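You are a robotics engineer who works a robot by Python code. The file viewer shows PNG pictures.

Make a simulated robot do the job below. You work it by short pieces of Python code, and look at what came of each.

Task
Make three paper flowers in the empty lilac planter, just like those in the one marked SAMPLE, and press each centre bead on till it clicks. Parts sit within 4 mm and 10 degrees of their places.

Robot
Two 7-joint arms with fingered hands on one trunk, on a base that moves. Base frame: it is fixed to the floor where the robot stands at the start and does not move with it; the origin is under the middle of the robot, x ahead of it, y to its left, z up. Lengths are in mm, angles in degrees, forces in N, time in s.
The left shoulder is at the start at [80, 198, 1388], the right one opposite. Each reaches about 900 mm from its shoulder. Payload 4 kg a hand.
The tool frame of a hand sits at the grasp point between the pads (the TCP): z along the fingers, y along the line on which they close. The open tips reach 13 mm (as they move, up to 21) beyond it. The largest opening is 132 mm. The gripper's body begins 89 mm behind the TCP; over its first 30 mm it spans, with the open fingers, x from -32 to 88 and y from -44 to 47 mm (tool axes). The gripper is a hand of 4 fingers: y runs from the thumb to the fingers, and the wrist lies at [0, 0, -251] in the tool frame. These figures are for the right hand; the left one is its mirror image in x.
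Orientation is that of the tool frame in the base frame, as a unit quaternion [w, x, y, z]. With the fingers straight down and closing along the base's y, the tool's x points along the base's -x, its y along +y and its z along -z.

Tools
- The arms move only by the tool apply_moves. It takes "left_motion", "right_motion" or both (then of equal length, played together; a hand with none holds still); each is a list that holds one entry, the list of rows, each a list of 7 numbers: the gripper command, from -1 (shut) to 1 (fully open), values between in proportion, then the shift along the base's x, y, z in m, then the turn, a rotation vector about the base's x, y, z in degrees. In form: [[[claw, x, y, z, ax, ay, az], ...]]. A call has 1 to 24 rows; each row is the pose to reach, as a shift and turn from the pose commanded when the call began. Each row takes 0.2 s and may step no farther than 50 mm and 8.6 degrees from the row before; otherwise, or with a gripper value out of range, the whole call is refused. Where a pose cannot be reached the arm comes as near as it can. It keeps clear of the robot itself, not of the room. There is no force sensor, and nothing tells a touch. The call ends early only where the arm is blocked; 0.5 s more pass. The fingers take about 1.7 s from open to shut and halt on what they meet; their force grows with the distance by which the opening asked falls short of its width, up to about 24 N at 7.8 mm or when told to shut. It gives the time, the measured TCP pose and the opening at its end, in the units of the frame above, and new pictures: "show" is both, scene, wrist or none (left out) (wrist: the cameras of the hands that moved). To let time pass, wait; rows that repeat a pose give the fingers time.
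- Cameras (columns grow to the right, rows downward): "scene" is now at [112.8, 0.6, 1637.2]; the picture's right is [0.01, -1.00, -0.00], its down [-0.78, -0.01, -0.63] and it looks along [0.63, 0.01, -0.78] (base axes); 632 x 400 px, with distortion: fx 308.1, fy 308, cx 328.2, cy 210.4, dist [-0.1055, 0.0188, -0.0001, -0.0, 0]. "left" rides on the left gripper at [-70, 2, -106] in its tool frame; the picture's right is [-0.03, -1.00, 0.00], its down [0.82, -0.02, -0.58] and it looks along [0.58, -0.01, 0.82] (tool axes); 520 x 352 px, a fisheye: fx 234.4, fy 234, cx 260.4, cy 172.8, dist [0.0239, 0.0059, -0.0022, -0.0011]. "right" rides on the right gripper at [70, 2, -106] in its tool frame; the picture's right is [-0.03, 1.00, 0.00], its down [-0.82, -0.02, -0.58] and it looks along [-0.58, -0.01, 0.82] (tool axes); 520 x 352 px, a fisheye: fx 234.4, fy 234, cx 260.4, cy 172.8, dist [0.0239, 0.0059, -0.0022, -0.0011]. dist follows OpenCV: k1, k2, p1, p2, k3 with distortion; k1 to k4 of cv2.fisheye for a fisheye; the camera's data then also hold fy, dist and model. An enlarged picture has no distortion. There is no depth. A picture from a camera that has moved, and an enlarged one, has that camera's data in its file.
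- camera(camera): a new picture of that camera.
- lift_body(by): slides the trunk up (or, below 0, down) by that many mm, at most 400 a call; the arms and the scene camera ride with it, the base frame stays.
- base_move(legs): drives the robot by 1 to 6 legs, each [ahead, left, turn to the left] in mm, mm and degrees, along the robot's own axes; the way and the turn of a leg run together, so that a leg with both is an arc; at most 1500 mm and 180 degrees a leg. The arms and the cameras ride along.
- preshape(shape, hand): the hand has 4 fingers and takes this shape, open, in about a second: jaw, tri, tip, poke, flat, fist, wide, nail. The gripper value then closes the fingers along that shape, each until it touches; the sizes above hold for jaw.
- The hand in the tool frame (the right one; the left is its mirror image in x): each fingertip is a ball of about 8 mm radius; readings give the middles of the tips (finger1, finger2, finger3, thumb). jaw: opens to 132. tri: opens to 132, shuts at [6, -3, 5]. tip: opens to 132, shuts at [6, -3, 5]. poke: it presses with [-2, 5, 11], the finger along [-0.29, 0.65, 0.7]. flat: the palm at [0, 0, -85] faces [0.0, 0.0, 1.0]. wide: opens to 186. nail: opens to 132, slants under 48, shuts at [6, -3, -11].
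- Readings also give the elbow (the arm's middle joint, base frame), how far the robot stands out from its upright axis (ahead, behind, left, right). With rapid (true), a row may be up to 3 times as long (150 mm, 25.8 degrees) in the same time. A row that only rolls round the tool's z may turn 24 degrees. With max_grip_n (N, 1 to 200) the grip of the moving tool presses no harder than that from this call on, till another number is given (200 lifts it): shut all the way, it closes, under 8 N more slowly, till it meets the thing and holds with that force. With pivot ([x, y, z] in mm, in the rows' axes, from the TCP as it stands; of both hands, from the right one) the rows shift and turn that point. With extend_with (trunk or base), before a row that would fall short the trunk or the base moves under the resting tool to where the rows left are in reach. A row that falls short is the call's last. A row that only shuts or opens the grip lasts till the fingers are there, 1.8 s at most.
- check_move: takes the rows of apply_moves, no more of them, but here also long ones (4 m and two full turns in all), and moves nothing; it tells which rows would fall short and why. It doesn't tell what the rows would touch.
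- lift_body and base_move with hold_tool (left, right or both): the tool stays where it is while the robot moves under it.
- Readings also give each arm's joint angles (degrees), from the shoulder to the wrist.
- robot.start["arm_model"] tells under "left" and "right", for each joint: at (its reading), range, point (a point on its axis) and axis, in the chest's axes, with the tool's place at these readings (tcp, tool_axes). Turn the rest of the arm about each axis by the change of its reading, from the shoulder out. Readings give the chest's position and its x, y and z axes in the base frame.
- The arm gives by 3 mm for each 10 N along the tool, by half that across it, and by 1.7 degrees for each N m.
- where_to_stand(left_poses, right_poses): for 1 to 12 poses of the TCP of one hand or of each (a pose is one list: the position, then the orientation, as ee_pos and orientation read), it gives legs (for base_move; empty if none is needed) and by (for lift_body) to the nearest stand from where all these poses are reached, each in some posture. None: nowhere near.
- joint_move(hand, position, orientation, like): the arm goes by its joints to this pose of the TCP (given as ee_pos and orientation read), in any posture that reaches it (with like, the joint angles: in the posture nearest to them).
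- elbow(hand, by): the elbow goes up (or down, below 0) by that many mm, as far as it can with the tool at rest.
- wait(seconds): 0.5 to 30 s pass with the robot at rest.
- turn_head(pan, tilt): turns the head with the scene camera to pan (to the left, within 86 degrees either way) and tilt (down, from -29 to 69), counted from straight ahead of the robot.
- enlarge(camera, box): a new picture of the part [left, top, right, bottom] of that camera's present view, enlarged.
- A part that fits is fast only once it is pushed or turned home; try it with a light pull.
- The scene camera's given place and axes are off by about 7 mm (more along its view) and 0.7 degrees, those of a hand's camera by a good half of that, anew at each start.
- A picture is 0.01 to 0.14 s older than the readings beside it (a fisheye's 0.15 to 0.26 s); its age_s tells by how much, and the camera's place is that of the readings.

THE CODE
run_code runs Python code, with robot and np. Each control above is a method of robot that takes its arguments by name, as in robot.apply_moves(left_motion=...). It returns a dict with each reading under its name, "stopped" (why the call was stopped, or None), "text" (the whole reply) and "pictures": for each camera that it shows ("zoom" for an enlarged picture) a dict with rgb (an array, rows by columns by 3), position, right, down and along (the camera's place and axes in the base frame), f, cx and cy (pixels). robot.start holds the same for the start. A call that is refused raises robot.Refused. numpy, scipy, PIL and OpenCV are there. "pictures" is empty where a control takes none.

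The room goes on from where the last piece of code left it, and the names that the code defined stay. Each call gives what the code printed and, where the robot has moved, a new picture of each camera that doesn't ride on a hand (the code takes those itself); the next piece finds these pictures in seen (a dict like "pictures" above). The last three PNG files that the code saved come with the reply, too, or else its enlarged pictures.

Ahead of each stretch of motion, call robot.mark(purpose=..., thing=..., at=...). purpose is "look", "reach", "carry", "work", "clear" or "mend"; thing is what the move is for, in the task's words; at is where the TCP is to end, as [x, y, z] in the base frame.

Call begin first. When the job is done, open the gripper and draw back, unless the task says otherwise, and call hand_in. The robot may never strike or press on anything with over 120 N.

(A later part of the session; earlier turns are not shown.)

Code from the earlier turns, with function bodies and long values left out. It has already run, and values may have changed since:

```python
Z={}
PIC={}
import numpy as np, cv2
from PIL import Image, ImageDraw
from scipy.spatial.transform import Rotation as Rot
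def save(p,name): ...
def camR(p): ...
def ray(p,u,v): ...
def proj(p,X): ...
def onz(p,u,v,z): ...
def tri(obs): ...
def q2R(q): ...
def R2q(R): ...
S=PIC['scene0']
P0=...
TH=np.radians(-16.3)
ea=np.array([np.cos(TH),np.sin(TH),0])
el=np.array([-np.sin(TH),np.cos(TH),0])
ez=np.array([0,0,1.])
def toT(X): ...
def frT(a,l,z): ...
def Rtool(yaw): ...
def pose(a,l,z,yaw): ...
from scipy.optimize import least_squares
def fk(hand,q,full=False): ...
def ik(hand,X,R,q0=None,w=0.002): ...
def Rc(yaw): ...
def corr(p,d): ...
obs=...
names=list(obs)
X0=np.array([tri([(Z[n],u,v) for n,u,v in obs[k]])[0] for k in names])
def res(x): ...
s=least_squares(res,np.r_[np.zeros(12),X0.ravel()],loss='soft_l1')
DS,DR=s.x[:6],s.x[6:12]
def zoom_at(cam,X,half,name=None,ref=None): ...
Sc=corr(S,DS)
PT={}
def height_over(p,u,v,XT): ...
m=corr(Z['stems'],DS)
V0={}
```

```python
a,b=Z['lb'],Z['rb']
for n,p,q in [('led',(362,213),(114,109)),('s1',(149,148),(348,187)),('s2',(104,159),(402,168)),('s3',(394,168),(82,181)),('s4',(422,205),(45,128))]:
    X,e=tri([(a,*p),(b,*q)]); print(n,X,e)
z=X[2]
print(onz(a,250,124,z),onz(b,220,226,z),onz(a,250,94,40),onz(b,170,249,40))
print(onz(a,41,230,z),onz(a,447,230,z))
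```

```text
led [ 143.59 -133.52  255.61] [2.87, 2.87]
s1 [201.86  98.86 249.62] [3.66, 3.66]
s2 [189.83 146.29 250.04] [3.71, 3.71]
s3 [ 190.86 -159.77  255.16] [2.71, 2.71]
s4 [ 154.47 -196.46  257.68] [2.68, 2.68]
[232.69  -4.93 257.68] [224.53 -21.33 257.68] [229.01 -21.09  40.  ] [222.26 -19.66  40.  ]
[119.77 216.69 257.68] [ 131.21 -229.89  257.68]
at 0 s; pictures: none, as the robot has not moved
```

```python
D=frT(252,135,0)[:2]; th=TH
v=np.array([[np.cos(-th/2),-np.sin(-th/2)],[np.sin(-th/2),np.cos(-th/2)]])@D/(np.sin(th/2)/(th/2))
print(D,v)
robot.mark(purpose='reach',thing='short stem in the rack (stand at the table)',at=[float(x) for x in frT(632,-119,988)])
r=robot.base_move(legs=[[float(v[0]),float(v[1]),float(np.degrees(th))]])
print(r['text']); LAST=r
print(toT(list(r['robot x, y, heading'][:2])+[0]))
```

```text
[279.76  58.85] [269.5   98.24]
time_s: 6.3
left_ee_pos: [580.9, 42.5, 986.9]
left_orientation: [-0.001, 0.132, 0.991, 0.0]
left_finger_gap: 131.9
left_shape: jaw
left_fingertips: [[-18.0, 74.1, 5.5], [17.9, 74.2, 5.3], [17.7, -74.2, 5.0], [-18.0, -73.8, 4.8]]
left_joint angles: [-29.8, -55.3, 81.8, 85.5, 121.1, 146.5, -119.1]
left_elbow: [371.0, 251.3, 1154.9]
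right_ee_pos: [564.0, -286.3, 987.5]
right_orientation: [0.0, 0.132, 0.991, 0.0]
right_finger_gap: 131.7
right_shape: jaw
right_fingertips: [[18.1, 74.1, 5.1], [-18.2, 74.0, 4.4], [-18.0, -73.7, 5.2], [18.0, -74.3, 5.0]]
right_joint angles: [11.0, -37.9, 70.5, 84.2, 109.9, 159.5, 8.9]
right_elbow: [305.5, -159.9, 1132.5]
trunk travel left (down, up): [-797.0, 43.0]
robot x, y, heading: [262.8, 64.7, -15.1]
stands out: [433.0, 275.0, 344.0, 339.0]
chest position: [265.2, 60.5, 1387.3]
chest axes: [[0.9649, -0.2625, -0.0009], [0.2625, 0.9649, 0.0002], [0.0008, -0.0004, 1.0]]
head pan, tilt: [0.7, 50.8]
stopped in leg 1: the robot was blocked (the scanner: something stands in the base's way); the commanded pose is now the measured one
[234.08 135.86   0.  ]
at 6 s; pictures: scene
```

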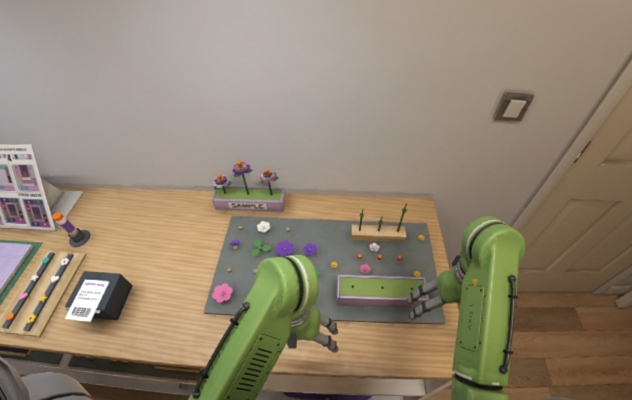

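```python
S1p=robot.camera(camera='scene')['pictures']['scene']; PIC['scene1']=S1p
R1p=robot.camera(camera='right')['pictures']['right']; PIC['right1']=R1p
print({k:v for k,v in S1p.items() if k in('position','along','right')})
Sc1=corr(S1p,DS)
V1={}
for k in PT:
    X=frT(*PT[k])
    if k[0]=='S': X=X+[0,0,{'S1':55,'S2':115,'S3':85}[k]]
    if k.startswith('stem'): X=X+[0,0,50]
    V1[k]=zoom_at('scene',X,40 if k.startswith('stem') else 26,ref=Sc1)
Image.fromarray(np.vstack([V1[k]['rgb'] for k in('S1','S2','S3')])).save('samples.png')
def crop(p,X,h=150,d=None):
    u,v=proj(corr(p,DS) if d is None else corr(p,d),X); im=Image.fromarray(p['rgb']); return np.array(im.crop((int(u-h),int(v-h),int(u+h),int(v+h))))
ks=['purpS','pinkS','whiteS','crownA','crownB','crownC']
Image.fromarray(np.vstack([np.hstack([cv2.resize(crop(V[k],frT(*PT[k]),100),(250,250),interpolation=cv2.INTER_CUBIC) for k in ks]) for V in (V0,V1)])).save('loose.png')
Image.fromarray(R1p['rgb']).resize((1040,704),Image.LANCZOS).save('right1.png')
```

```text
{'position': array([ 372.7,   31.9, 1637.2]), 'right': array([-0.25, -0.97, -0.  ]), 'along': array([ 0.61, -0.16, -0.78])}
at 6 s; pictures: samples.png, loose.png, right1.png
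```

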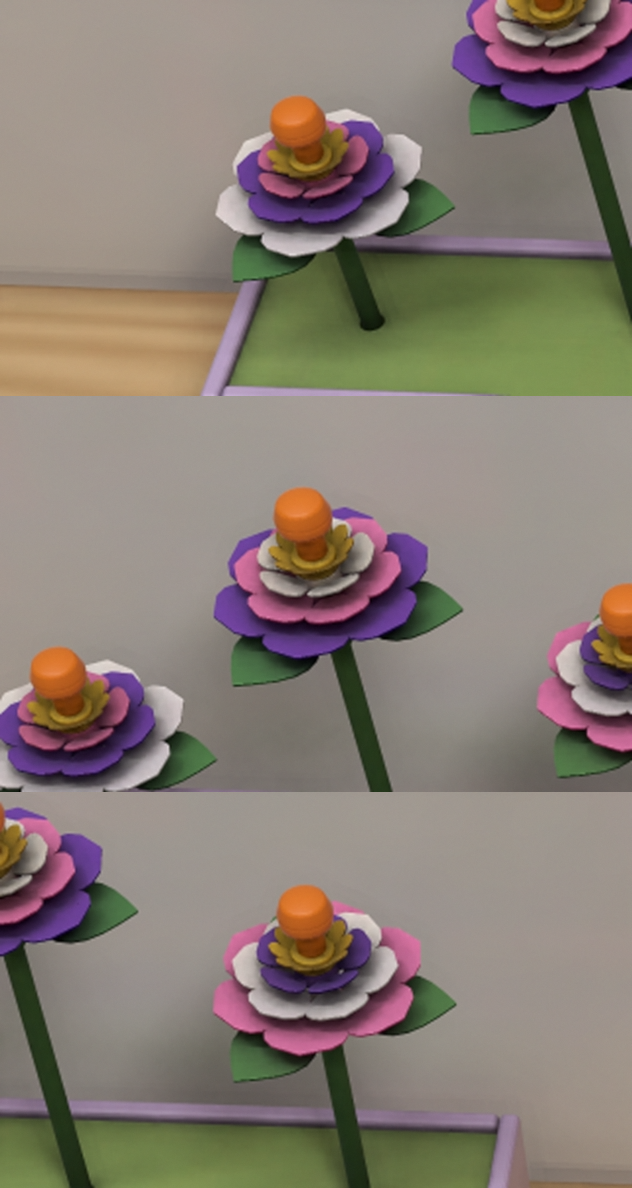

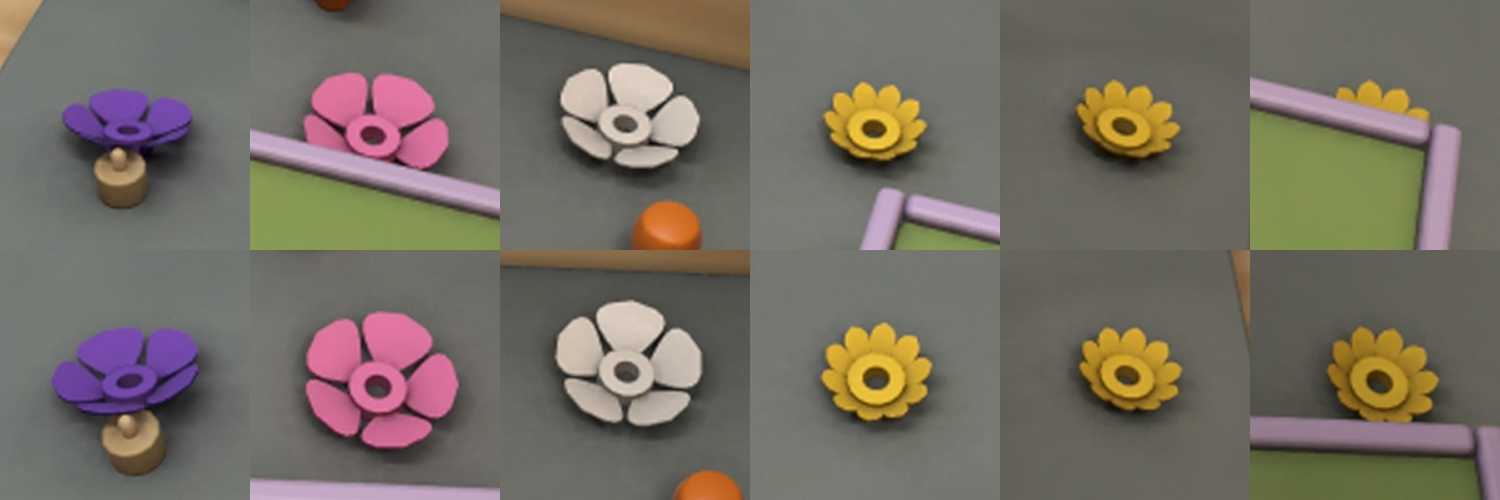

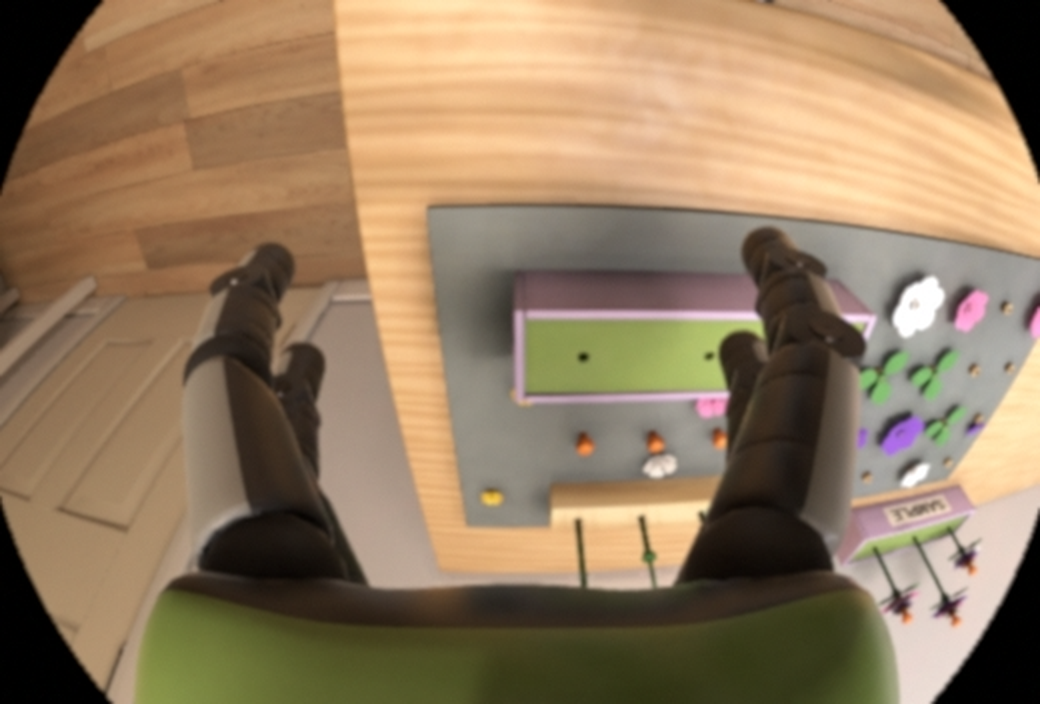

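```python
Z['rf1']=robot.enlarge(camera='right',box=[350,105,440,205])['pictures']['zoom']; save(Z['rf1'],'rf1.png')
Z['rf2']=robot.enlarge(camera='right',box=[90,110,180,210])['pictures']['zoom']; save(Z['rf2'],'rf2.png')
Z['sf']=robot.enlarge(camera='scene',box=[395,250,495,330])['pictures']['zoom']; save(Z['sf'],'sf.png')
for k in('rf1','rf2'): print({kk:v for kk,v in Z[k].items() if kk!='rgb'})
```

```text
{'position': array([ 497.3, -267.5, 1094.6]), 'right': array([0.29, 0.96, 0.  ]), 'down': array([ 0.78, -0.24,  0.58]), 'along': array([ 0.55, -0.17, -0.82]), 'f': 909.0, 'cx': -364.7, 'cy': 349.7, 'age_s': 0.204}
{'position': array([ 497.3, -267.5, 1094.6]), 'right': array([0.29, 0.96, 0.  ]), 'down': array([ 0.78, -0.24,  0.58]), 'along': array([ 0.55, -0.17, -0.82]), 'f': 961.3, 'cx': 862.6, 'cy': 326.6, 'age_s': 0.204}
at 6 s; pictures: rf1.png, rf2.png, sf.png
```

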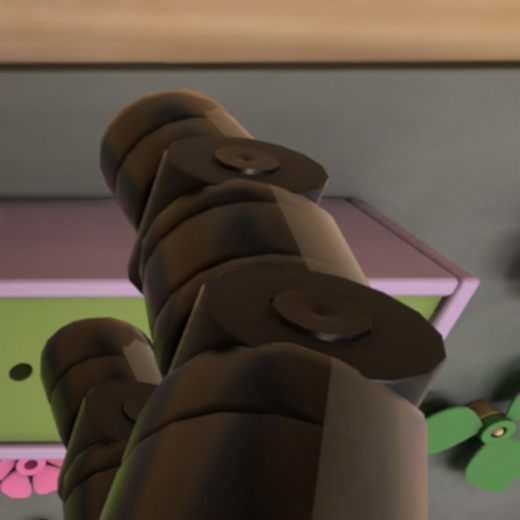

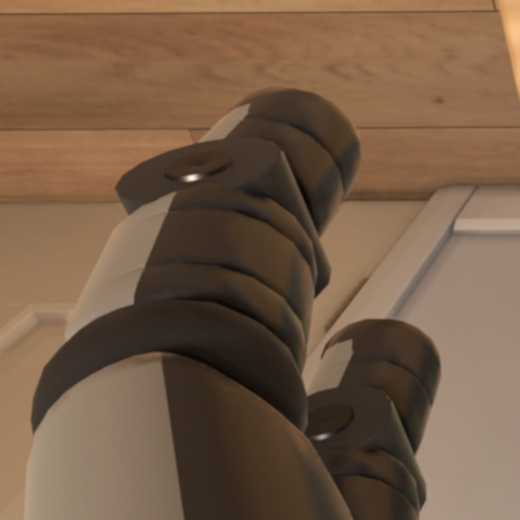

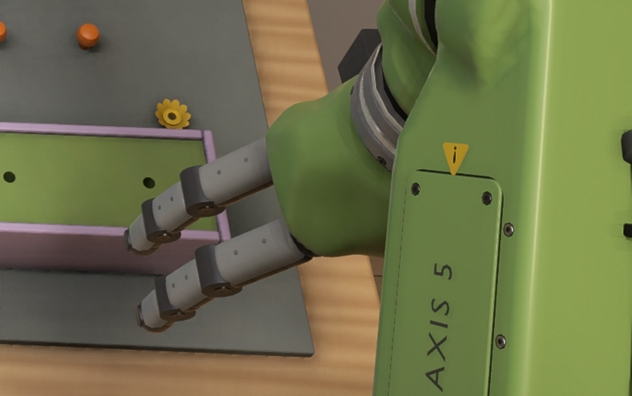

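```python
lib2='''
def _on(M):
    u,s,vt=np.linalg.svd(np.array(M,float)); return u@vt
NOM={'right':(np.array([70,2,-106.]),_on(np.array([[-0.0256,0.9997,0],[-0.8164,-0.0209,-0.5772],[-0.577,-0.0148,0.8166]]).T)),
     'left':(np.array([-70,2,-106.]),_on(np.array([[-0.0256,-0.9997,0],[0.8164,-0.0209,-0.5772],[0.577,-0.0148,0.8166]]).T))}
def intool(p,hand,d=None):
    d=MOUNT[hand] if d is None else d
    q=dict(p); t,R=NOM[hand]; q['position']=t+d[:3]
    R2=R@Rot.from_rotvec(np.radians(d[3:6])).as_matrix(); q['right'],q['down'],q['along']=R2.T; return q
def inworld(p,hand,X,Rt,d=None):
    q=intool(p,hand,d); q['position']=X+Rt@q['position']
    for k in('right','down','along'): q[k]=Rt@q[k]
    return q
def ballpts(p,C,r,n=60):
    o=np.array(p['position']); d=C-o; L=np.linalg.norm(d); d=d/L
    a=np.cross(d,[0.3,0.5,0.81]); a/=np.linalg.norm(a); b=np.cross(d,a); t=np.linspace(0,2*np.pi,n)
    c=C-d*r*r/L; rr=r*np.sqrt(1-r*r/L/L)
    return c+rr*(np.outer(np.cos(t),a)+np.outer(np.sin(t),b))
def circ(C,r,n=60,nrm=(0,0,1)):
    nrm=np.array(nrm,float); nrm/=np.linalg.norm(nrm); a=np.cross([0,1,0.001],nrm); a/=np.linalg.norm(a); b=np.cross(nrm,a)
    t=np.linspace(0,2*np.pi,n); return np.array(C,float)+r*(np.outer(np.cos(t),a)+np.outer(np.sin(t),b))
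def draw(p,curves=(),pts=(),sc=2,gam=1.0,grid=0):
    a=(255*(p['rgb']/255.)**gam).astype(np.uint8)
    im=Image.fromarray(a).resize((a.shape[1]*sc,a.shape[0]*sc),Image.BICUBIC); D=ImageDraw.Draw(im)
    cols=['cyan','red','yellow','lime','magenta','white']
    for i,c in enumerate(curves):
        uv=(proj(p,c)+.5)*sc-.5; D.line([tuple(x) for x in uv],fill=cols[i%6],width=1)
    for i,c in enumerate(pts):
        u,v=((proj(p,c) if len(c)==3 else np.array(c))+.5)*sc-.5; D.line([u-4,v,u+4,v],fill='red'); D.line([u,v-4,u,v+4],fill='red')
    return im
def hcat(ims):
    H=max(i.size[1] for i in ims); o=Image.new('RGB',(sum(i.size[0] for i in ims),H)); x=0
    for i in ims: o.paste(i,(x,0)); x+=i.size[0]
    return o
def vcat(ims):
    W=max(i.size[0] for i in ims); o=Image.new('RGB',(W,sum(i.size[1] for i in ims))); y=0
    for i in ims: o.paste(i,(0,y)); y+=i.size[1]
    return o
'''
open('lib2.py','w').write(lib2); exec(lib2)
MOUNT={'right':np.zeros(6),'left':np.zeros(6)}
tips=np.array([[18,74.1,5],[-18,74.1,5],[-18,-74.1,5],[18,-74.1,5]])
ims=[]
for k,ii in(('rf1',(0,1)),('rf2',(2,3))):
    p=intool(Z[k],'right'); ims.append(draw(p,[ballpts(p,tips[i],8) for i in ii],sc=1,gam=.7))
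hcat(ims).save('o.png')
```

```text
at 6 s; pictures: o.png
```

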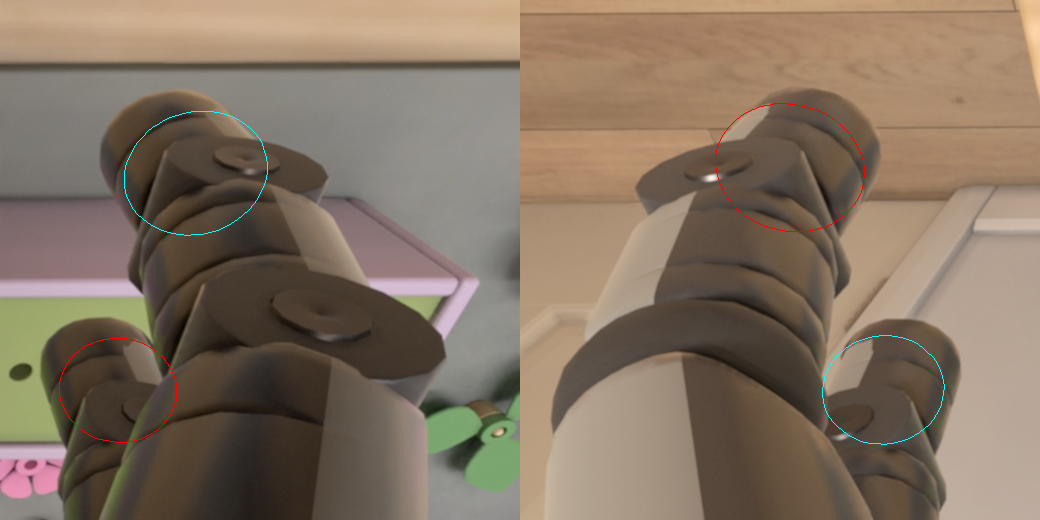

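```python
lib3='''
RT=np.array([ea,el,ez]).T   # table frame -> base frame
def Rphi(hand,phi):
    return Rc(phi if hand=='right' else phi+180)   # in table frame
def gval(op): return float(np.clip(op/66.-1,-1,1))
def smooth_path(P,rad):
    P=[np.array(p,float) for p in P]; out=[P[0]]
    for i in range(1,len(P)-1):
        a,b,c=P[i-1],P[i],P[i+1]; l1=np.linalg.norm(b-a); l2=np.linalg.norm(c-b); r=min(rad,l1/2,l2/2)
        if r<1e-6: continue
        s=b+(a-b)*r/l1; e=b+(c-b)*r/l2
        for t in np.linspace(0,1,9): out.append((1-t)**2*s+2*t*(1-t)*b+t*t*e)
    out.append(P[-1]); out=np.array(out)
    return out,np.r_[0,np.cumsum(np.linalg.norm(np.diff(out,axis=0),axis=1))]
def ease(n,k=2):
    v=np.array([min(1,(i+1)/(k+.5),(n-i)/(k+.5)) for i in range(n)]); return np.cumsum(v)/v.sum()
def plan(hand,wps,phi=None,op=None,step=45,rad=35,n=None,turn=(0,1),opspan=(0,1),tilt=None):
    c=CMD[hand]; pts,s=smooth_path([c['X']]+list(wps),rad)
    phi=c['phi'] if phi is None else phi; op=c['op'] if op is None else op
    tilt=c['tilt'] if tilt is None else np.array(tilt,float)
    for N in ([n] if n else range(1,25)):
        t=ease(N); X=np.array([np.interp(t*s[-1],s,pts[:,j]) for j in range(3)]).T
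        w=np.clip((np.arange(1,N+1)/N-turn[0])/(turn[1]-turn[0]),0,1)
        Rs=[Rot.from_rotvec(np.radians(c['tilt']+(tilt-c['tilt'])*x)).as_matrix()@Rphi(hand,c['phi']+(phi-c['phi'])*x) for x in np.r_[0,w]]
        da=max(np.degrees(Rot.from_matrix(Rs[i+1]@Rs[i].T).magnitude()) for i in range(N))
        if np.linalg.norm(np.diff(np.vstack([c['X'],X]),axis=0),axis=1).max()<=step and da<=8.5: break
    else:
        if not n: raise Exception('too long')
    g=np.clip((np.arange(1,N+1)/N-opspan[0])/(opspan[1]-opspan[0]),0,1)
    rows=[[gval(c['op']+(op-c['op'])*g[i])]+[float(x) for x in RT@(X[i]-c['X'])/1000]+[float(x) for x in np.degrees(RT@Rot.from_matrix(Rs[i+1]@Rs[0].T).as_rotvec())] for i in range(N)]
    return rows,dict(X=X[-1],phi=phi,op=op,tilt=tilt)
def Rcmd(hand,c=None):
    c=c or CMD[hand]; return Rot.from_rotvec(np.radians(c['tilt'])).as_matrix()@Rphi(hand,c['phi'])
def meas(r,hand):
    X=toT(r[hand+'_ee_pos']); R=RT.T@q2R(r[hand+'_orientation'])
    x,Rr=fk(hand,r[hand+'_joint angles']); C=np.array(r['chest axes']).T
    return X,R,toT(np.array(r['chest position'])+C@x)
def report(r,hand):
    X,R,Xf=meas(r,hand); c=CMD[hand]
    print(hand,'t',r['time_s'],'cmd',c['X'],'phi',round(c['phi'],1),'read-cmd',X-c['X'],'fk-cmd',Xf-c['X'],'rot',np.degrees(Rot.from_matrix(R@Rcmd(hand).T).as_rotvec()),'gap',r[hand+'_finger_gap'],'chest z',r['chest position'][2],'stopped',r['stopped'])
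    print('   q',r[hand+'_joint angles'],'tips',r[hand+'_fingertips'])
def go(right=None,left=None,**kw):
    global LAST
    pl={h:a for h,a in(('right',right),('left',left)) if a is not None}
    N=max(len(plan(h,**a)[0]) for h,a in pl.items())
    out={h:plan(h,**{**a,'n':N}) for h,a in pl.items()}
    r=robot.apply_moves(**{h+'_motion':[o[0]] for h,o in out.items()},**kw); LAST=r
    for h,o in out.items(): CMD[h]=o[1]; report(r,h)
    LOG.append((r['time_s'],{h:dict(CMD[h]) for h in CMD},{k:v for k,v in r.items() if k!='pictures'}))
    extra=[l for l in r['text'].split('\\n') if l.split(':')[0] not in r]
    if extra: print('   TEXT:',extra)
    return r
def chk(hand,**a):
    rows,_=plan(hand,**a); return robot.check_move(**{hand+'_motion':[rows]})['text']
def mark(purpose,thing,XT): robot.mark(purpose=purpose,thing=thing,at=[float(round(x,1)) for x in frT(*XT)])
'''
open('lib3.py','w').write(lib3); exec(lib3)
LOG=[]; CMD={}
for h in('right','left'):
    X,R,Xf=meas(LAST,h); ph=np.degrees(np.arctan2(R[1,0],R[0,0]))%360-(180 if h=='left' else 0)
    CMD[h]=dict(X=(X+Xf)/2,phi=ph,op=132,tilt=np.zeros(3)); report(LAST,h)
print(chk('right',wps=[(850,-20,1030),(922,-6,1010),(922,-6,902)],phi=90))
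print(chk('right',wps=[(716,80,960),(716,80,920)],phi=90))
ch=toT(LAST['chest position']); print(ch)
def ikT(hand,XT,phi,cz,q0=None):
    Rz=Rot.from_euler('z',1.1,degrees=True).as_matrix()
    q,e=ik(hand,Rz.T@(np.array(XT)-[ch[0],ch[1],cz]),Rz.T@Rphi(hand,phi),q0); return q.round(0),round(e,1)
for cz in(1387,1340,1310):
    print(cz,ikT('right',(922,-6,902),90,cz),ikT('right',(716,80,960),90,cz),ikT('right',(716,-80,1000),90,cz))
```

```text
right t 6.3 cmd [ 621.54 -116.17  987.17] phi 181.1 read-cmd [ 0.15 -0.33  0.33] fk-cmd [-0.15  0.33 -0.33] rot [0. 0. 0.] gap 131.7 chest z 1387.3 stopped stopped in leg 1: the robot was blocked (the scanner: something stands in the base's way); the commanded pose is now the measured one
   q [11.0, -37.9, 70.5, 84.2, 109.9, 159.5, 8.9] tips [[18.1, 74.1, 5.1], [-18.2, 74.0, 4.4], [-18.0, -73.7, 5.2], [18.0, -74.3, 5.0]]
left t 6.3 cmd [545.42 203.92 987.02] phi 1.1 read-cmd [ 0.2  -0.09 -0.12] fk-cmd [-0.2   0.09  0.12] rot [-0.02  0.11  0.  ] gap 131.9 chest z 1387.3 stopped stopped in leg 1: the robot was blocked (the scanner: something stands in the base's way); the commanded pose is now the measured one
   q [-29.8, -55.3, 81.8, 85.5, 121.1, 146.5, -119.1] tips [[-18.0, 74.1, 5.5], [17.9, 74.2, 5.3], [17.7, -74.2, 5.0], [-18.0, -73.8, 4.8]]
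every row is in reach
right fingertips at the last pose, as now bent (base frame): [[959.0, -268.0, 897.0], [949.0, -302.0, 897.0], [807.0, -261.0, 897.0], [817.0, -226.0, 897.0]]
every row is in reach
right fingertips at the last pose, as now bent (base frame): [[786.0, -127.0, 915.0], [775.0, -162.0, 915.0], [633.0, -120.0, 915.0], [643.0, -86.0, 915.0]]
[ 237.56  132.5  1387.3 ]
1387 (array([ -4.,  69., -12.,  19., 153.,  90., 159.]), np.float64(1.2)) (array([-19.,   3.,  32.,  83., 108., 162., 127.]), np.float64(0.0)) (array([  4., -14.,  64.,  68., 108., 162., 105.]), np.float64(0.0))
1340 (array([ -4.,  54.,   5.,  31., 145., 110., 150.]), np.float64(0.0)) (array([-19.,  -8.,  61.,  64., 108., 162., 127.]), np.float64(0.0)) (array([  4., -20.,  84.,  53., 108., 162., 105.]), np.float64(0.0))
1310 (array([ -4.,  52.,   9.,  35., 140., 118., 146.]), np.float64(0.0)) (array([-19., -11.,  74.,  54., 108., 162., 127.]), np.float64(0.0)) (array([  4., -21.,  93.,  46., 108., 162., 105.]), np.float64(5.3))
at 6 s; pictures: scene
```

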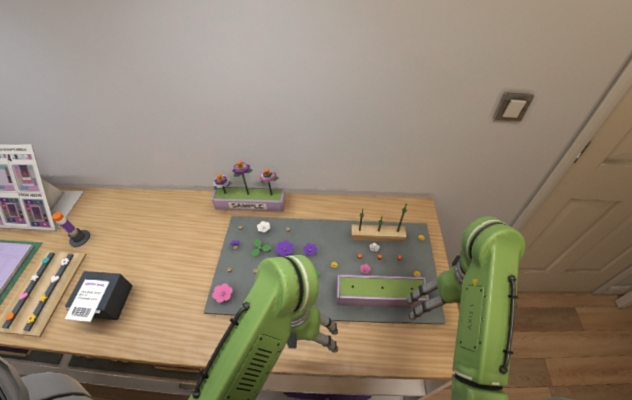

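```python
lib4='''
STOPS=[]
def handzoom(hand,XT,mm,c=None,ref=None):
    c=c or CMD[hand]
    ref=ref or robot.camera(camera=hand)['pictures'][hand]
    p=inworld(ref,hand,c['X'],Rcmd(hand,c)); XT=np.array(XT,float); u,v=proj(p,XT)
    half=max(20,234*mm/np.linalg.norm(XT-p['position']))
    if not(5<u<515 and 5<v<347): return None
    b=[max(0,u-half),max(0,v-half),min(520,u+half),min(352,v+half)]
    try: z=robot.enlarge(camera=hand,box=[float(x) for x in b])['pictures']['zoom']
    except Exception as e: return None
    return z
def capture(hand,targets,mm=25):
    ref=robot.camera(camera=hand)['pictures'][hand]
    st=dict(hand=hand,c=dict(CMD[hand]),r={k:v for k,v in LAST.items() if k!='pictures'},ref=ref,z={})
    for k in targets:
        X=targets[k] if isinstance(targets,dict) else PT[k]
        m=mm
        if len(X)==4: m=X[3]; X=X[:3]
        z=handzoom(hand,X,m,ref=ref)
        if z is not None: st['z'][k]=z
    STOPS.append(st); return st
def wv(st,k,dX=None):
    c=st['c']; p=st['z'][k] if k else st['ref']
    X=c['X']+st.get('dX',0); R=Rot.from_rotvec(np.radians(st.get('dR',np.zeros(3)))).as_matrix()@Rcmd(st['hand'],c)
    return inworld(p,st['hand'],X,R)
def sceneT(p,d=None):
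    q=corr(p,DS if d is None else d); q['position']=RT.T@q['position']
    for k in('right','down','along'): q[k]=RT.T@q[k]
    return q
def sheet(st,ks=None,w=300,cols=5,name='o.png'):
    ims=[]
    for k in (ks or st['z']):
        if k not in st['z']: continue
        im=draw(wv(st,k),pts=[PT[k]] if k in PT else [],sc=1); im=im.resize((w,int(w*im.size[1]/im.size[0]))); ImageDraw.Draw(im).text((3,3),k,fill='white'); ims.append(im)
    vcat([hcat(ims[i:i+cols]) for i in range(0,len(ims),cols)]).save(name)
'''
open('lib4.py','w').write(lib4); exec(lib4)
PT.update(matFR=np.array([641.8,-172.9,820]),matBR=np.array([978.5,-174.2,820]),tipS=np.array([922,-6,922.]),tipM=np.array([923,54,952.]),tipL=np.array([922,-66,982.]))
LM=['hL','hM','hR','b1','b2','b3','whiteS','pinkS','crownA','crownB','crownC','matFR','matBR','whiteL','pinkM','purpL','purpM','leafB','leafC','stemS','stemM','stemL','tipS','tipM','tipL']
st=capture('right',LM); sheet(st,name='o0.png',w=220,cols=7)
mark('reach','short stem',(922,-6,902))
r=robot.preshape(shape='tri',hand='right'); LAST=r; print(r['right_fingertips'],r['right_finger_gap'])
r=go(right=dict(wps=[(800,-45,1005)],phi=130,op=45))
st=capture('right',LM); sheet(st,name='o1.png',w=220,cols=7)
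Image.fromarray(st['ref']['rgb']).resize((1040,704),Image.LANCZOS).save('h.png')
```

```text
[[18.1, 74.1, 5.1], [-18.2, 74.0, 4.4], [-18.0, -73.7, 5.2], [18.0, -74.3, 5.0]] 131.7
right t 9.8 cmd [ 800.  -45. 1005.] phi 130 read-cmd [0.12 0.27 0.8 ] fk-cmd [-0.25  0.77  0.83] rot [ 0.22 -0.07 -0.13] gap 44.9 chest z 1390.3 stopped None
   q [-1.0, 14.6, 34.5, 69.1, 106.1, 163.9, 68.1] tips [[17.8, 30.1, 5.4], [-17.6, 29.1, 5.1], [-18.5, -29.7, 4.8], [18.2, -31.0, 4.5]]
at 10 s; pictures: scene, o0.png, o1.png, h.png
```

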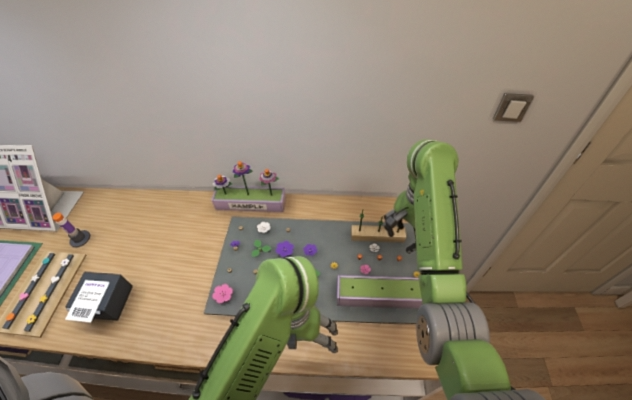

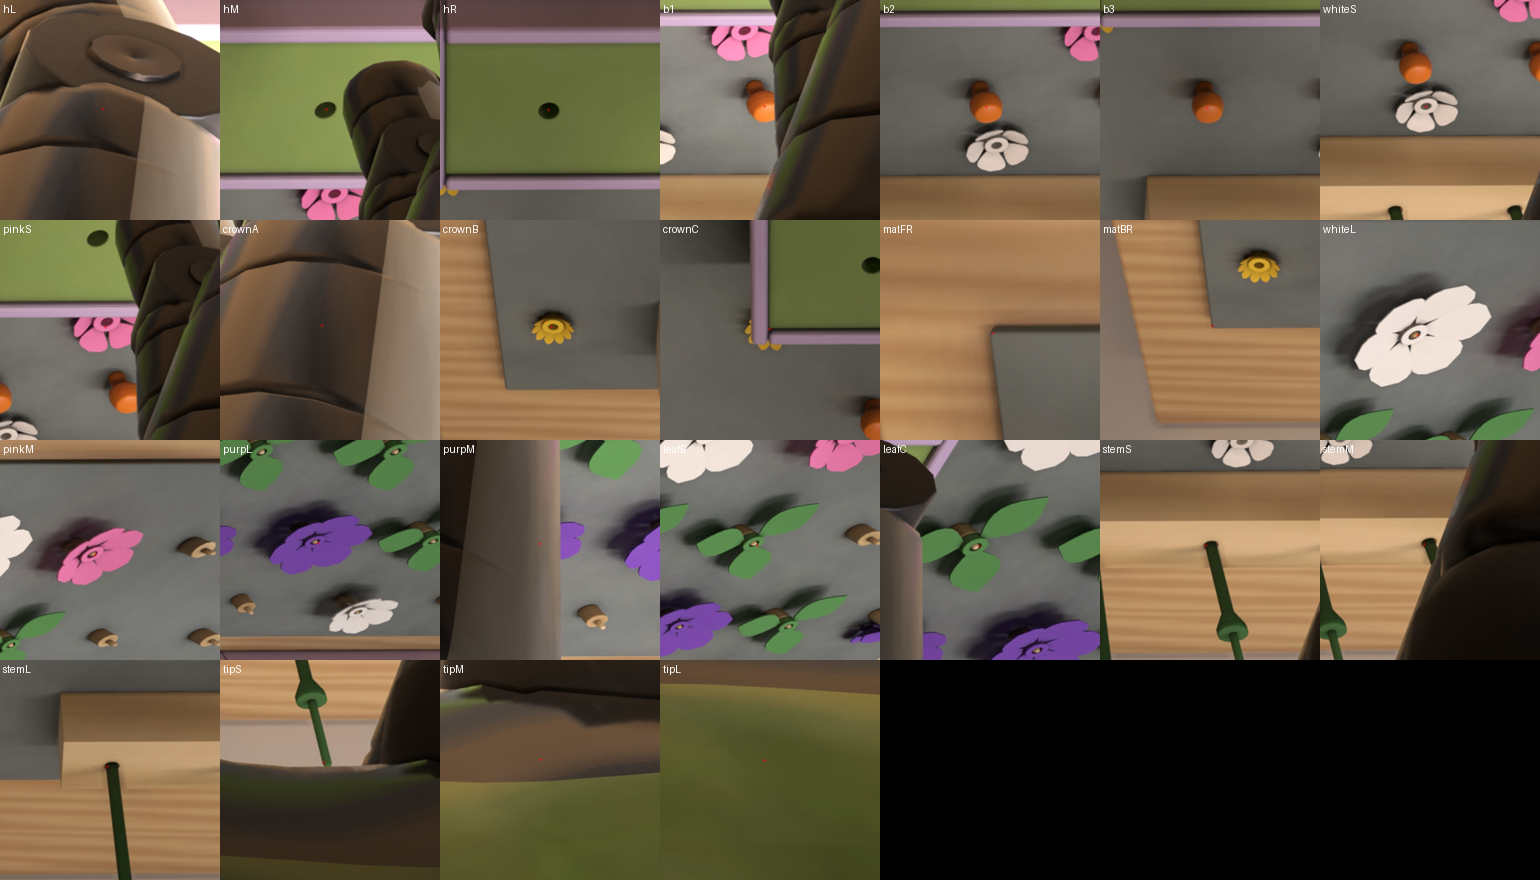

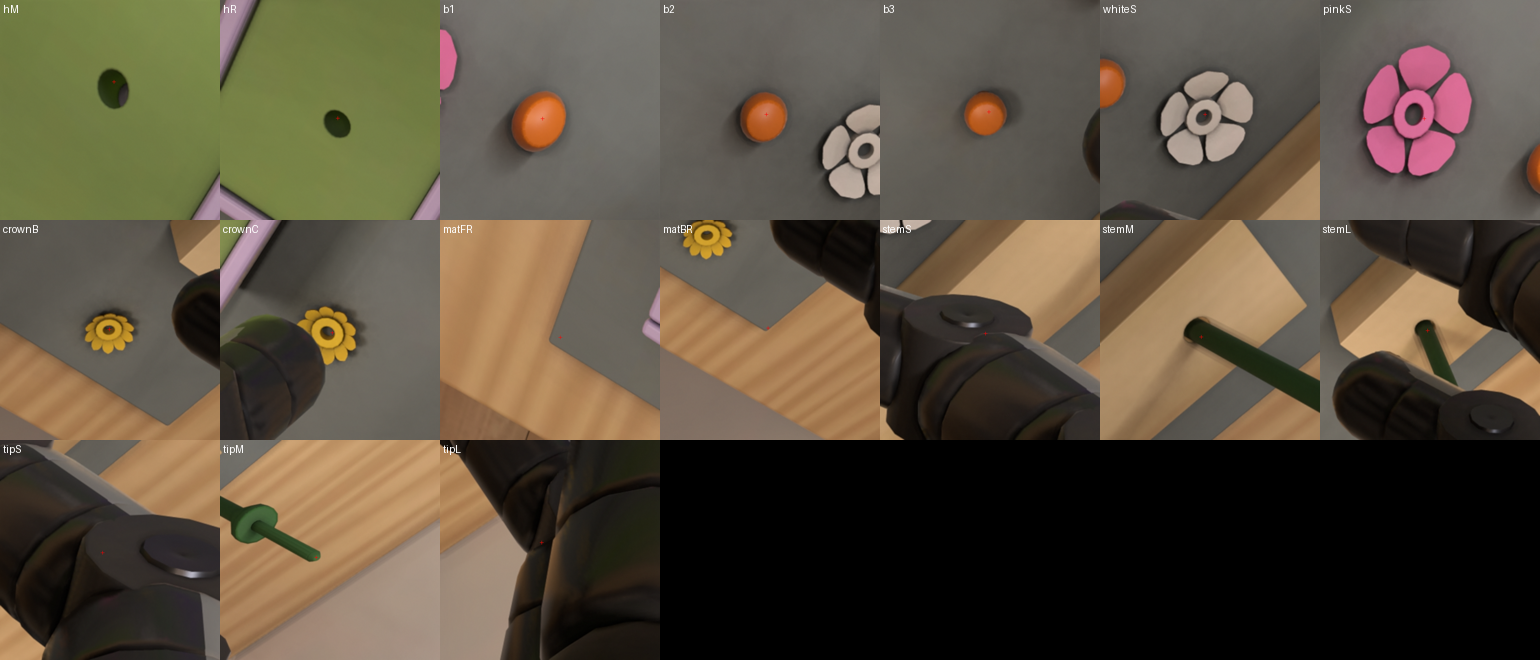

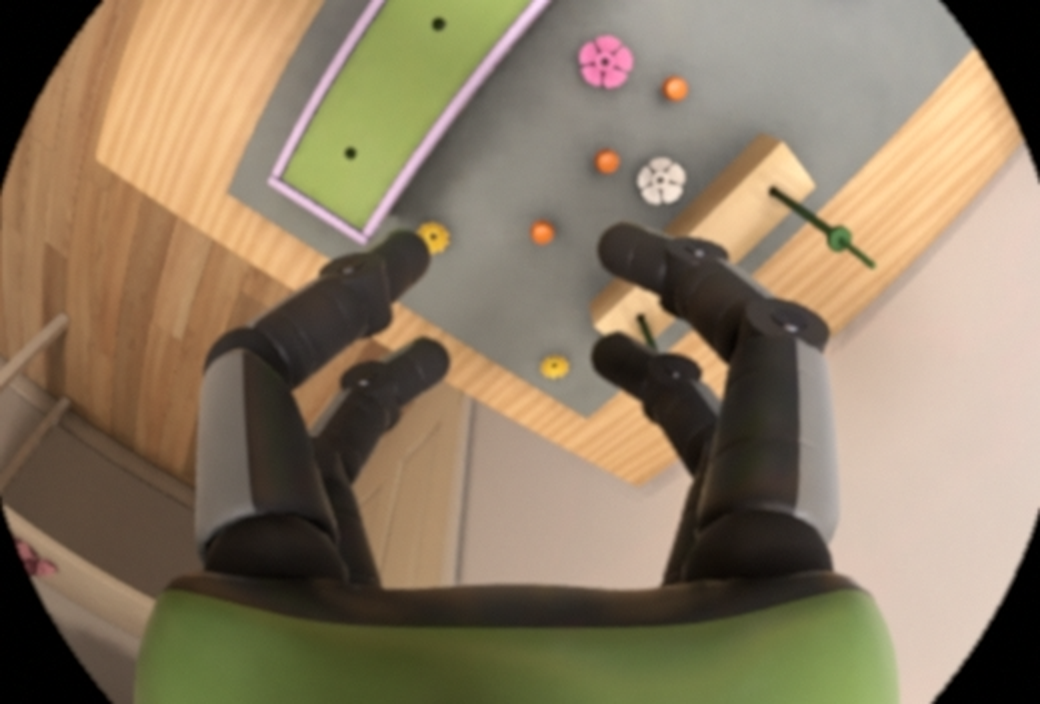

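```python
lib5='''
from scipy import ndimage as ndi
def rect(p,C,half,res=0.1,nrm=None):
    n=int(half/res); g=np.arange(-n,n+1)*res
    A,L=np.meshgrid(-g,-g,indexing='ij')      # up = +a (x), left = +l (y)
    Zz=np.zeros_like(A) if nrm is None else -(nrm[0]*A+nrm[1]*L)/nrm[2]
    uv=proj(p,np.stack([A.ravel(),L.ravel(),Zz.ravel()],1)+np.array(C,float)).reshape(A.shape+(2,)).astype(np.float32)
    return cv2.remap(np.ascontiguousarray(p['rgb']),uv[...,0],uv[...,1],cv2.INTER_CUBIC)
def findcirc(p,C,radii,search=5,res=0.08,sig=1.5,free=True):
    radii=list(np.atleast_1d(radii)); half=max(radii)+search+1.5
    im=rect(p,C,half,res); n=im.shape[0]//2; f=np.sqrt(im.astype(np.float32)+5)
    gx=np.stack([ndi.gaussian_filter(f[...,k],sig,order=(0,1)) for k in range(3)],-1); gy=np.stack([ndi.gaussian_filter(f[...,k],sig,order=(1,0)) for k in range(3)],-1)
    t=np.linspace(0,2*np.pi,72,endpoint=False); m=int(search/res); sc=np.zeros((2*m+1,2*m+1))
    cap=np.percentile(np.sqrt((gx**2+gy**2).sum(-1)),96)
    for r in radii:
        for a in t:
            dx,dy=int(round(r/res*np.cos(a))),int(round(r/res*np.sin(a)))
            sl=(slice(n+dy-m,n+dy+m+1),slice(n+dx-m,n+dx+m+1))
            sc+=np.minimum(np.linalg.norm(gx[sl]*np.cos(a)+gy[sl]*np.sin(a),axis=-1),cap)
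    iy,ix=np.unravel_index(ndi.gaussian_filter(sc,1.5).argmax(),sc.shape); c=np.array([ix-m+n,iy-m+n],float); rs=np.array(radii)/res
    for w in(0.6,0.35):
        E=[]
        for j,r in enumerate(rs):
            s=r+np.linspace(-w,w,25)/res
            xs=c[0]+np.outer(np.cos(t),s); ys=c[1]+np.outer(np.sin(t),s)
            G=np.linalg.norm(np.stack([ndi.map_coordinates(gx[...,k],[ys,xs],order=1)*np.cos(t)[:,None]+ndi.map_coordinates(gy[...,k],[ys,xs],order=1)*np.sin(t)[:,None] for k in range(3)],-1),axis=-1)
            k=G.argmax(1)
            for i in range(len(t)):
                if 0<k[i]<24 and G[i,k[i]]>0.2*cap: E.append((xs[i,k[i]],ys[i,k[i]],j))
        E=np.array(E)
        if len(E)<12: return None
        so=least_squares(lambda x:np.r_[np.hypot(E[:,0]-x[0],E[:,1]-x[1])-x[2:][E[:,2].astype(int)],(x[2:]-np.array(radii)/res)*(0.1 if free else 30)],np.r_[c,rs],loss='cauchy',f_scale=1.0)
        c=so.x[:2]; rs=so.x[2:]
    X=np.array(C,float)+[-(c[1]-n)*res,-(c[0]-n)*res,0]
    I=Image.fromarray(im); D=ImageDraw.Draw(I)
    for r in rs: D.ellipse([c[0]-r,c[1]-r,c[0]+r,c[1]+r],outline='cyan')
    q=float((np.abs(so.fun[:len(E)])<1.5).sum()/(72*len(rs)))
    return dict(X=X,uv=proj(p,X),r=rs*res,q=q,im=I)
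def lab(im,t,w=None):
    if w: im=im.resize((w,int(w*im.size[1]/im.size[0])),Image.LANCZOS)
    ImageDraw.Draw(im).text((3,3),t,fill='white'); return im
def grid(ims,cols,name='o.png'): vcat([hcat(ims[i:i+cols]) for i in range(0,len(ims),cols)]).save(name)
'''
open('lib5.py','w').write(lib5); exec(lib5)
RAD={k:[3.6] for k in('hL','hM','hR')}
RAD.update({k:[2.2,5.2] for k in('whiteS','pinkS','crownA','crownB','crownC','whiteL','pinkL','purpL','whiteM','pinkM','purpM','leafA','leafB','leafC')})
ims=[]; 
for k in ('hM','hR','whiteS','pinkS','crownB','crownC'):
    for nm,p in(('V0',sceneT(V0[k])),('V1',sceneT(V1[k])),('r0',wv(STOPS[0],k)),('r1',wv(STOPS[1],k))):
        f=findcirc(p,PT[k],RAD[k])
        if f: print(k,nm,f['X'],f['r'],round(f['q'],2)); ims.append(lab(f['im'],k+nm,180))
grid(ims,8)
```

```text
hM V0 [715.75   0.13 873.  ] [3.4] 0.99
hM V1 [715.88  -0.35 873.  ] [3.39] 0.99
hM r0 [715.93  -0.33 873.  ] [3.36] 1.0
hM r1 [716.18  -1.18 873.  ] [3.45] 1.0
hR V0 [715.27 -79.7  873.  ] [3.38] 0.92
hR V1 [715.41 -80.37 873.  ] [3.39] 1.0
hR r0 [715.88 -79.52 873.  ] [3.36] 0.92
hR r1 [715.91 -80.9  873.  ] [3.42] 1.0
whiteS V0 [871.48   8.12 827.  ] [2.51 5.83] 0.64
whiteS V1 [871.87   7.6  827.  ] [2.55 5.77] 0.74
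whiteS r0 [870.75   7.67 827.  ] [2.49 5.8 ] 0.72
whiteS r1 [871.11   6.92 827.  ] [2.6  5.72] 0.92
pinkS V0 [796.12  39.16 827.  ] [2.53 5.71] 0.73
pinkS V1 [796.42  38.58 827.  ] [2.58 5.71] 0.85
pinkS r0 [795.83  38.6  827.  ] [2.53 5.72] 0.6
pinkS r1 [795.78  37.74 827.  ] [2.63 5.71] 0.99
crownB V0 [ 913.37 -144.96  827.  ] [2.54 5.65] 0.62
crownB V1 [ 913.77 -145.43  827.  ] [2.59 5.64] 0.67
crownB r0 [ 913.33 -144.6   827.  ] [2.5  5.65] 0.75
crownB r1 [ 913.6  -145.64  827.  ] [2.57 5.68] 0.86
crownC V0 [ 786.11 -118.34  827.  ] [2.91 5.35] 0.24
crownC V1 [ 782.84 -113.82  827.  ] [2.56 5.67] 0.87
crownC r0 [ 788.24 -111.36  827.  ] [2.12 4.88] 0.2
crownC r1 [ 782.77 -114.6   827.  ] [2.6  5.74] 0.97
at 10 s; pictures: o.png
```

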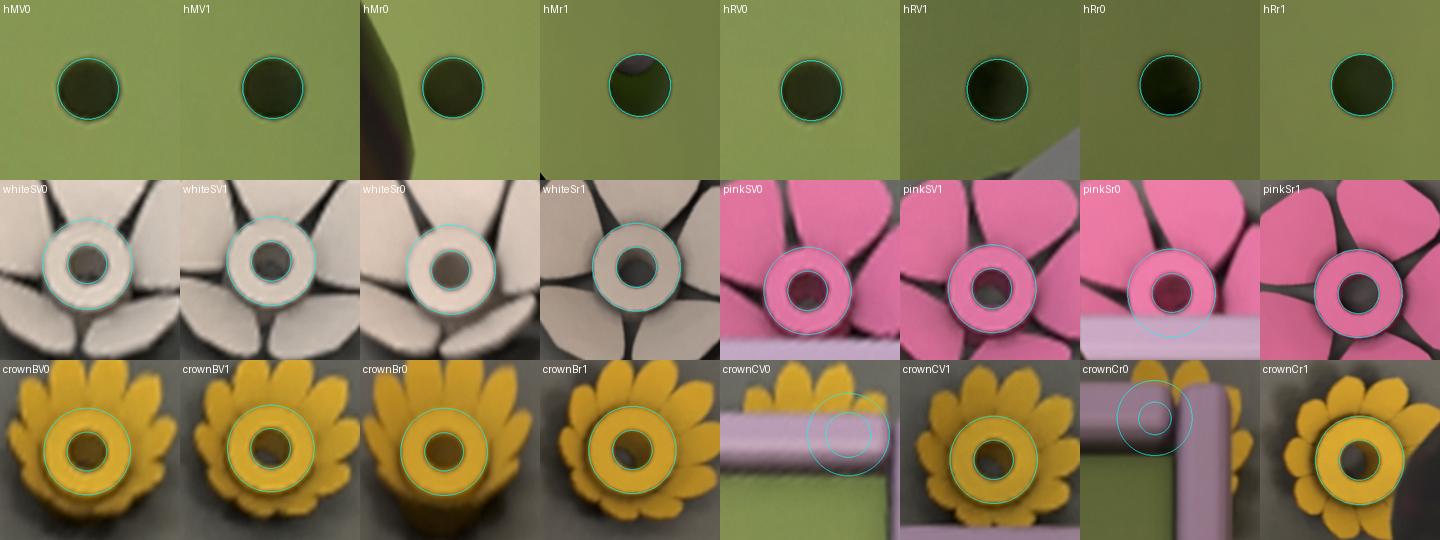

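```python
lib6='''
def tipzoom(hand,st=None,tips=None):
    ref=robot.camera(camera=hand)['pictures'][hand]; p=intool(ref,hand); out=[]
    for T in np.array(tips if tips is not None else LAST[hand+'_fingertips']):
        u,v=proj(p,T); h=27
        out.append((T,robot.enlarge(camera=hand,box=[float(u-h),float(v-h),float(u+h),float(v+h)])['pictures']['zoom']))
    return out
def fitball(p,T,arc=80,r0=8):
    # view straight at the ball; fit its free end cap
    o=np.array(p['position']); d=T-o; L=np.linalg.norm(d); d/=L
    ax=np.array([0,-np.sign(T[1])*0.5,0.87]); a=ax-d*(ax@d); a/=np.linalg.norm(a); b=np.cross(d,a)
    f=ndi.gaussian_filter(np.log(p['rgb'].astype(float)+8),(1.2,1.2,0)); c=np.zeros(2); r=r0
    t=np.radians(np.linspace(-arc,arc,41))
    for w in(4,1.5,1.0):
        s=r+np.linspace(-w,w,61); E=[]
        for an in t:
            P=np.stack([c[0]+s*np.cos(an),c[1]+s*np.sin(an)],1); uv=proj(p,T+P[:,:1]*a+P[:,1:]*b)
            v=np.stack([ndi.map_coordinates(f[...,k],[uv[:,1],uv[:,0]],order=1,mode='nearest') for k in range(3)],1)
            v=np.exp(v); g=np.linalg.norm(np.gradient(np.sqrt(v),axis=0),axis=1); k=g.argmax()
            if 0<k<60: E.append(P[k])
        E=np.array(E); so=least_squares(lambda x:np.hypot(*(E-x[:2]).T)-x[2],np.r_[c,r],loss='cauchy',f_scale=.2); c=so.x[:2]; r=so.x[2]
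    C=T+c[0]*a+c[1]*b
    return dict(C=C,uv=proj(p,C),r=r,rms=np.median(abs(so.fun)),im=draw(p,[ballpts(p,C,r)],pts=list(proj(p,T+E[::2,:1]*a+E[::2,1:]*b)),sc=1,gam=.7))
'''
open('lib6.py','w').write(lib6); exec(lib6)
TZ=tipzoom('right'); ims=[]
for T,z in TZ:
    f=fitball(intool(z,'right'),T); print(T,f['C'],round(f['r'],2),round(f['rms'],3)); ims.append(lab(f['im'],'',350))
for k,ii in(('rf1',(0,1)),('rf2',(2,3))):
    for i in ii:
        f=fitball(intool(Z[k],'right'),tips[i]); print(tips[i],f['C'],round(f['r'],2),round(f['rms'],3)); ims.append(lab(f['im'],'',350))
grid(ims,4)
```

```text
[17.8 30.1  5.4] [20.36 28.3   7.05] 7.47 0.039
[-17.6  29.1   5.1] [-15.1   29.08   7.07] 7.98 0.08
[-18.5 -29.7   4.8] [-15.6  -29.66   7.13] 8.01 0.074
[ 18.2 -31.    4.5] [ 20.42 -30.65   5.65] 7.78 0.068
[18.  74.1  5. ] [ 13.32 114.3  -23.3 ] 53.61 0.421
[-18.   74.1   5. ] [-16.14  71.79   7.97] 8.3 0.103
[-18.  -74.1   5. ] [-16.62 -72.25   7.36] 8.24 0.076
[ 18.  -74.1   5. ] [ 19.66 -71.9    7.29] 7.43 0.065
at 10 s; pictures: o.png
```

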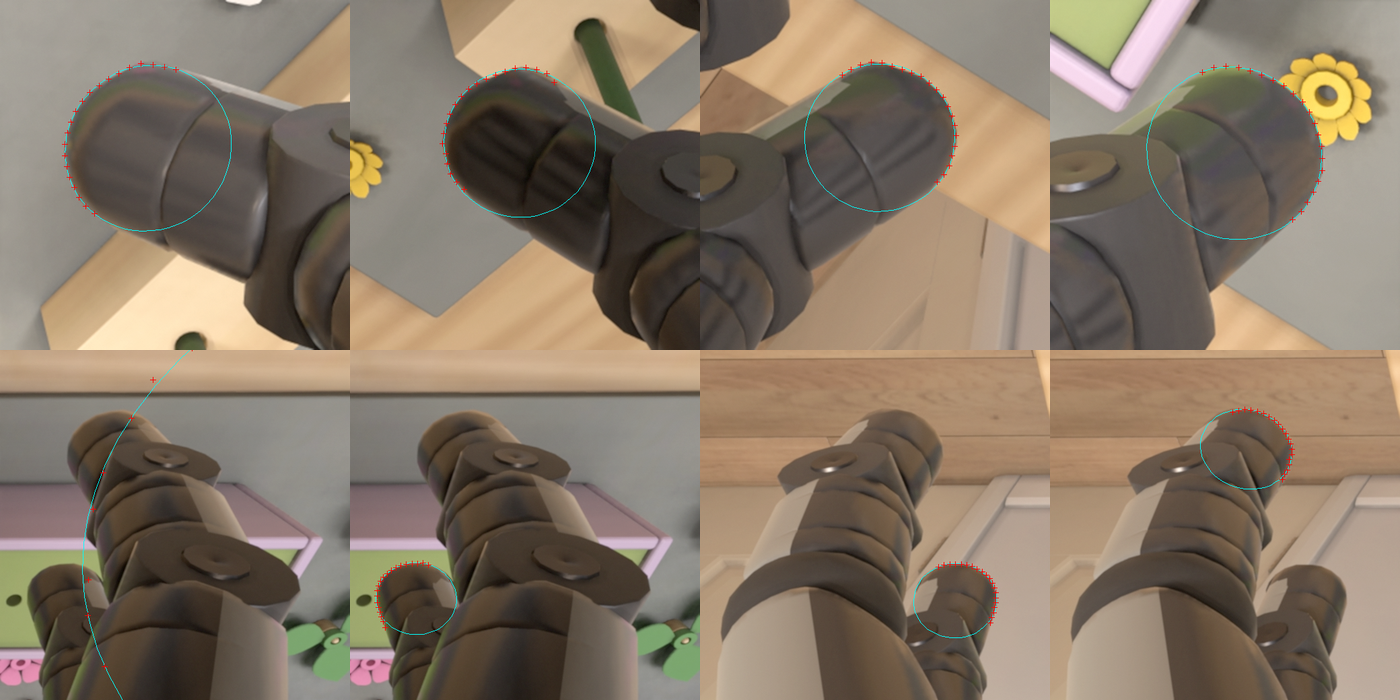

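```python
TIPOBS={'right':[],'left':[]}
def addtips(hand,TZ):
    for T,z in TZ:
        f=fitball(intool(z,hand),T)
        if 7<f['r']<9: TIPOBS[hand].append((np.array([np.sign(T[0])*18,T[1],5.]),z,f['uv']))
addtips('right',TZ)
addtips('right',[(tips[1],Z['rf1']),(tips[2],Z['rf2']),(tips[3],Z['rf2'])])
for k in RAD:
    if len(RAD[k])==2: RAD[k]=[2.55,5.7]
    else: RAD[k]=[3.42]
PT['pinkS']=np.array([796,38.5,827]); PT['crownC']=np.array([782.8,-114,827]); PT['whiteS']=np.array([871.3,7.5,827])
mark('reach','short stem',(922,-24,885))
r=go(right=dict(wps=[(922,-24,1008),(922,-24,948)],phi=90,op=24,turn=(0,.65),rad=25))
st=capture('right',LM,mm=20); sheet(st,name='o1.png',w=220,cols=7)
addtips('right',tipzoom('right'))
Image.fromarray(st['ref']['rgb']).resize((1040,704),Image.LANCZOS).save('h.png')
```

```text
right t 12.5 cmd [922. -24. 948.] phi 90 read-cmd [0.32 0.31 1.1 ] fk-cmd [0.85 0.06 2.18] rot [ 0.16  0.02 -0.12] gap 22.7 chest z 1392.8 stopped None
   q [-2.6, 57.9, -7.4, 42.1, 143.2, 112.9, 146.8] tips [[18.0, 20.0, 4.8], [-18.3, 20.3, 5.9], [-18.3, -19.5, 6.3], [18.3, -20.1, 6.0]]
at 13 s; pictures: scene, o1.png, h.png
```

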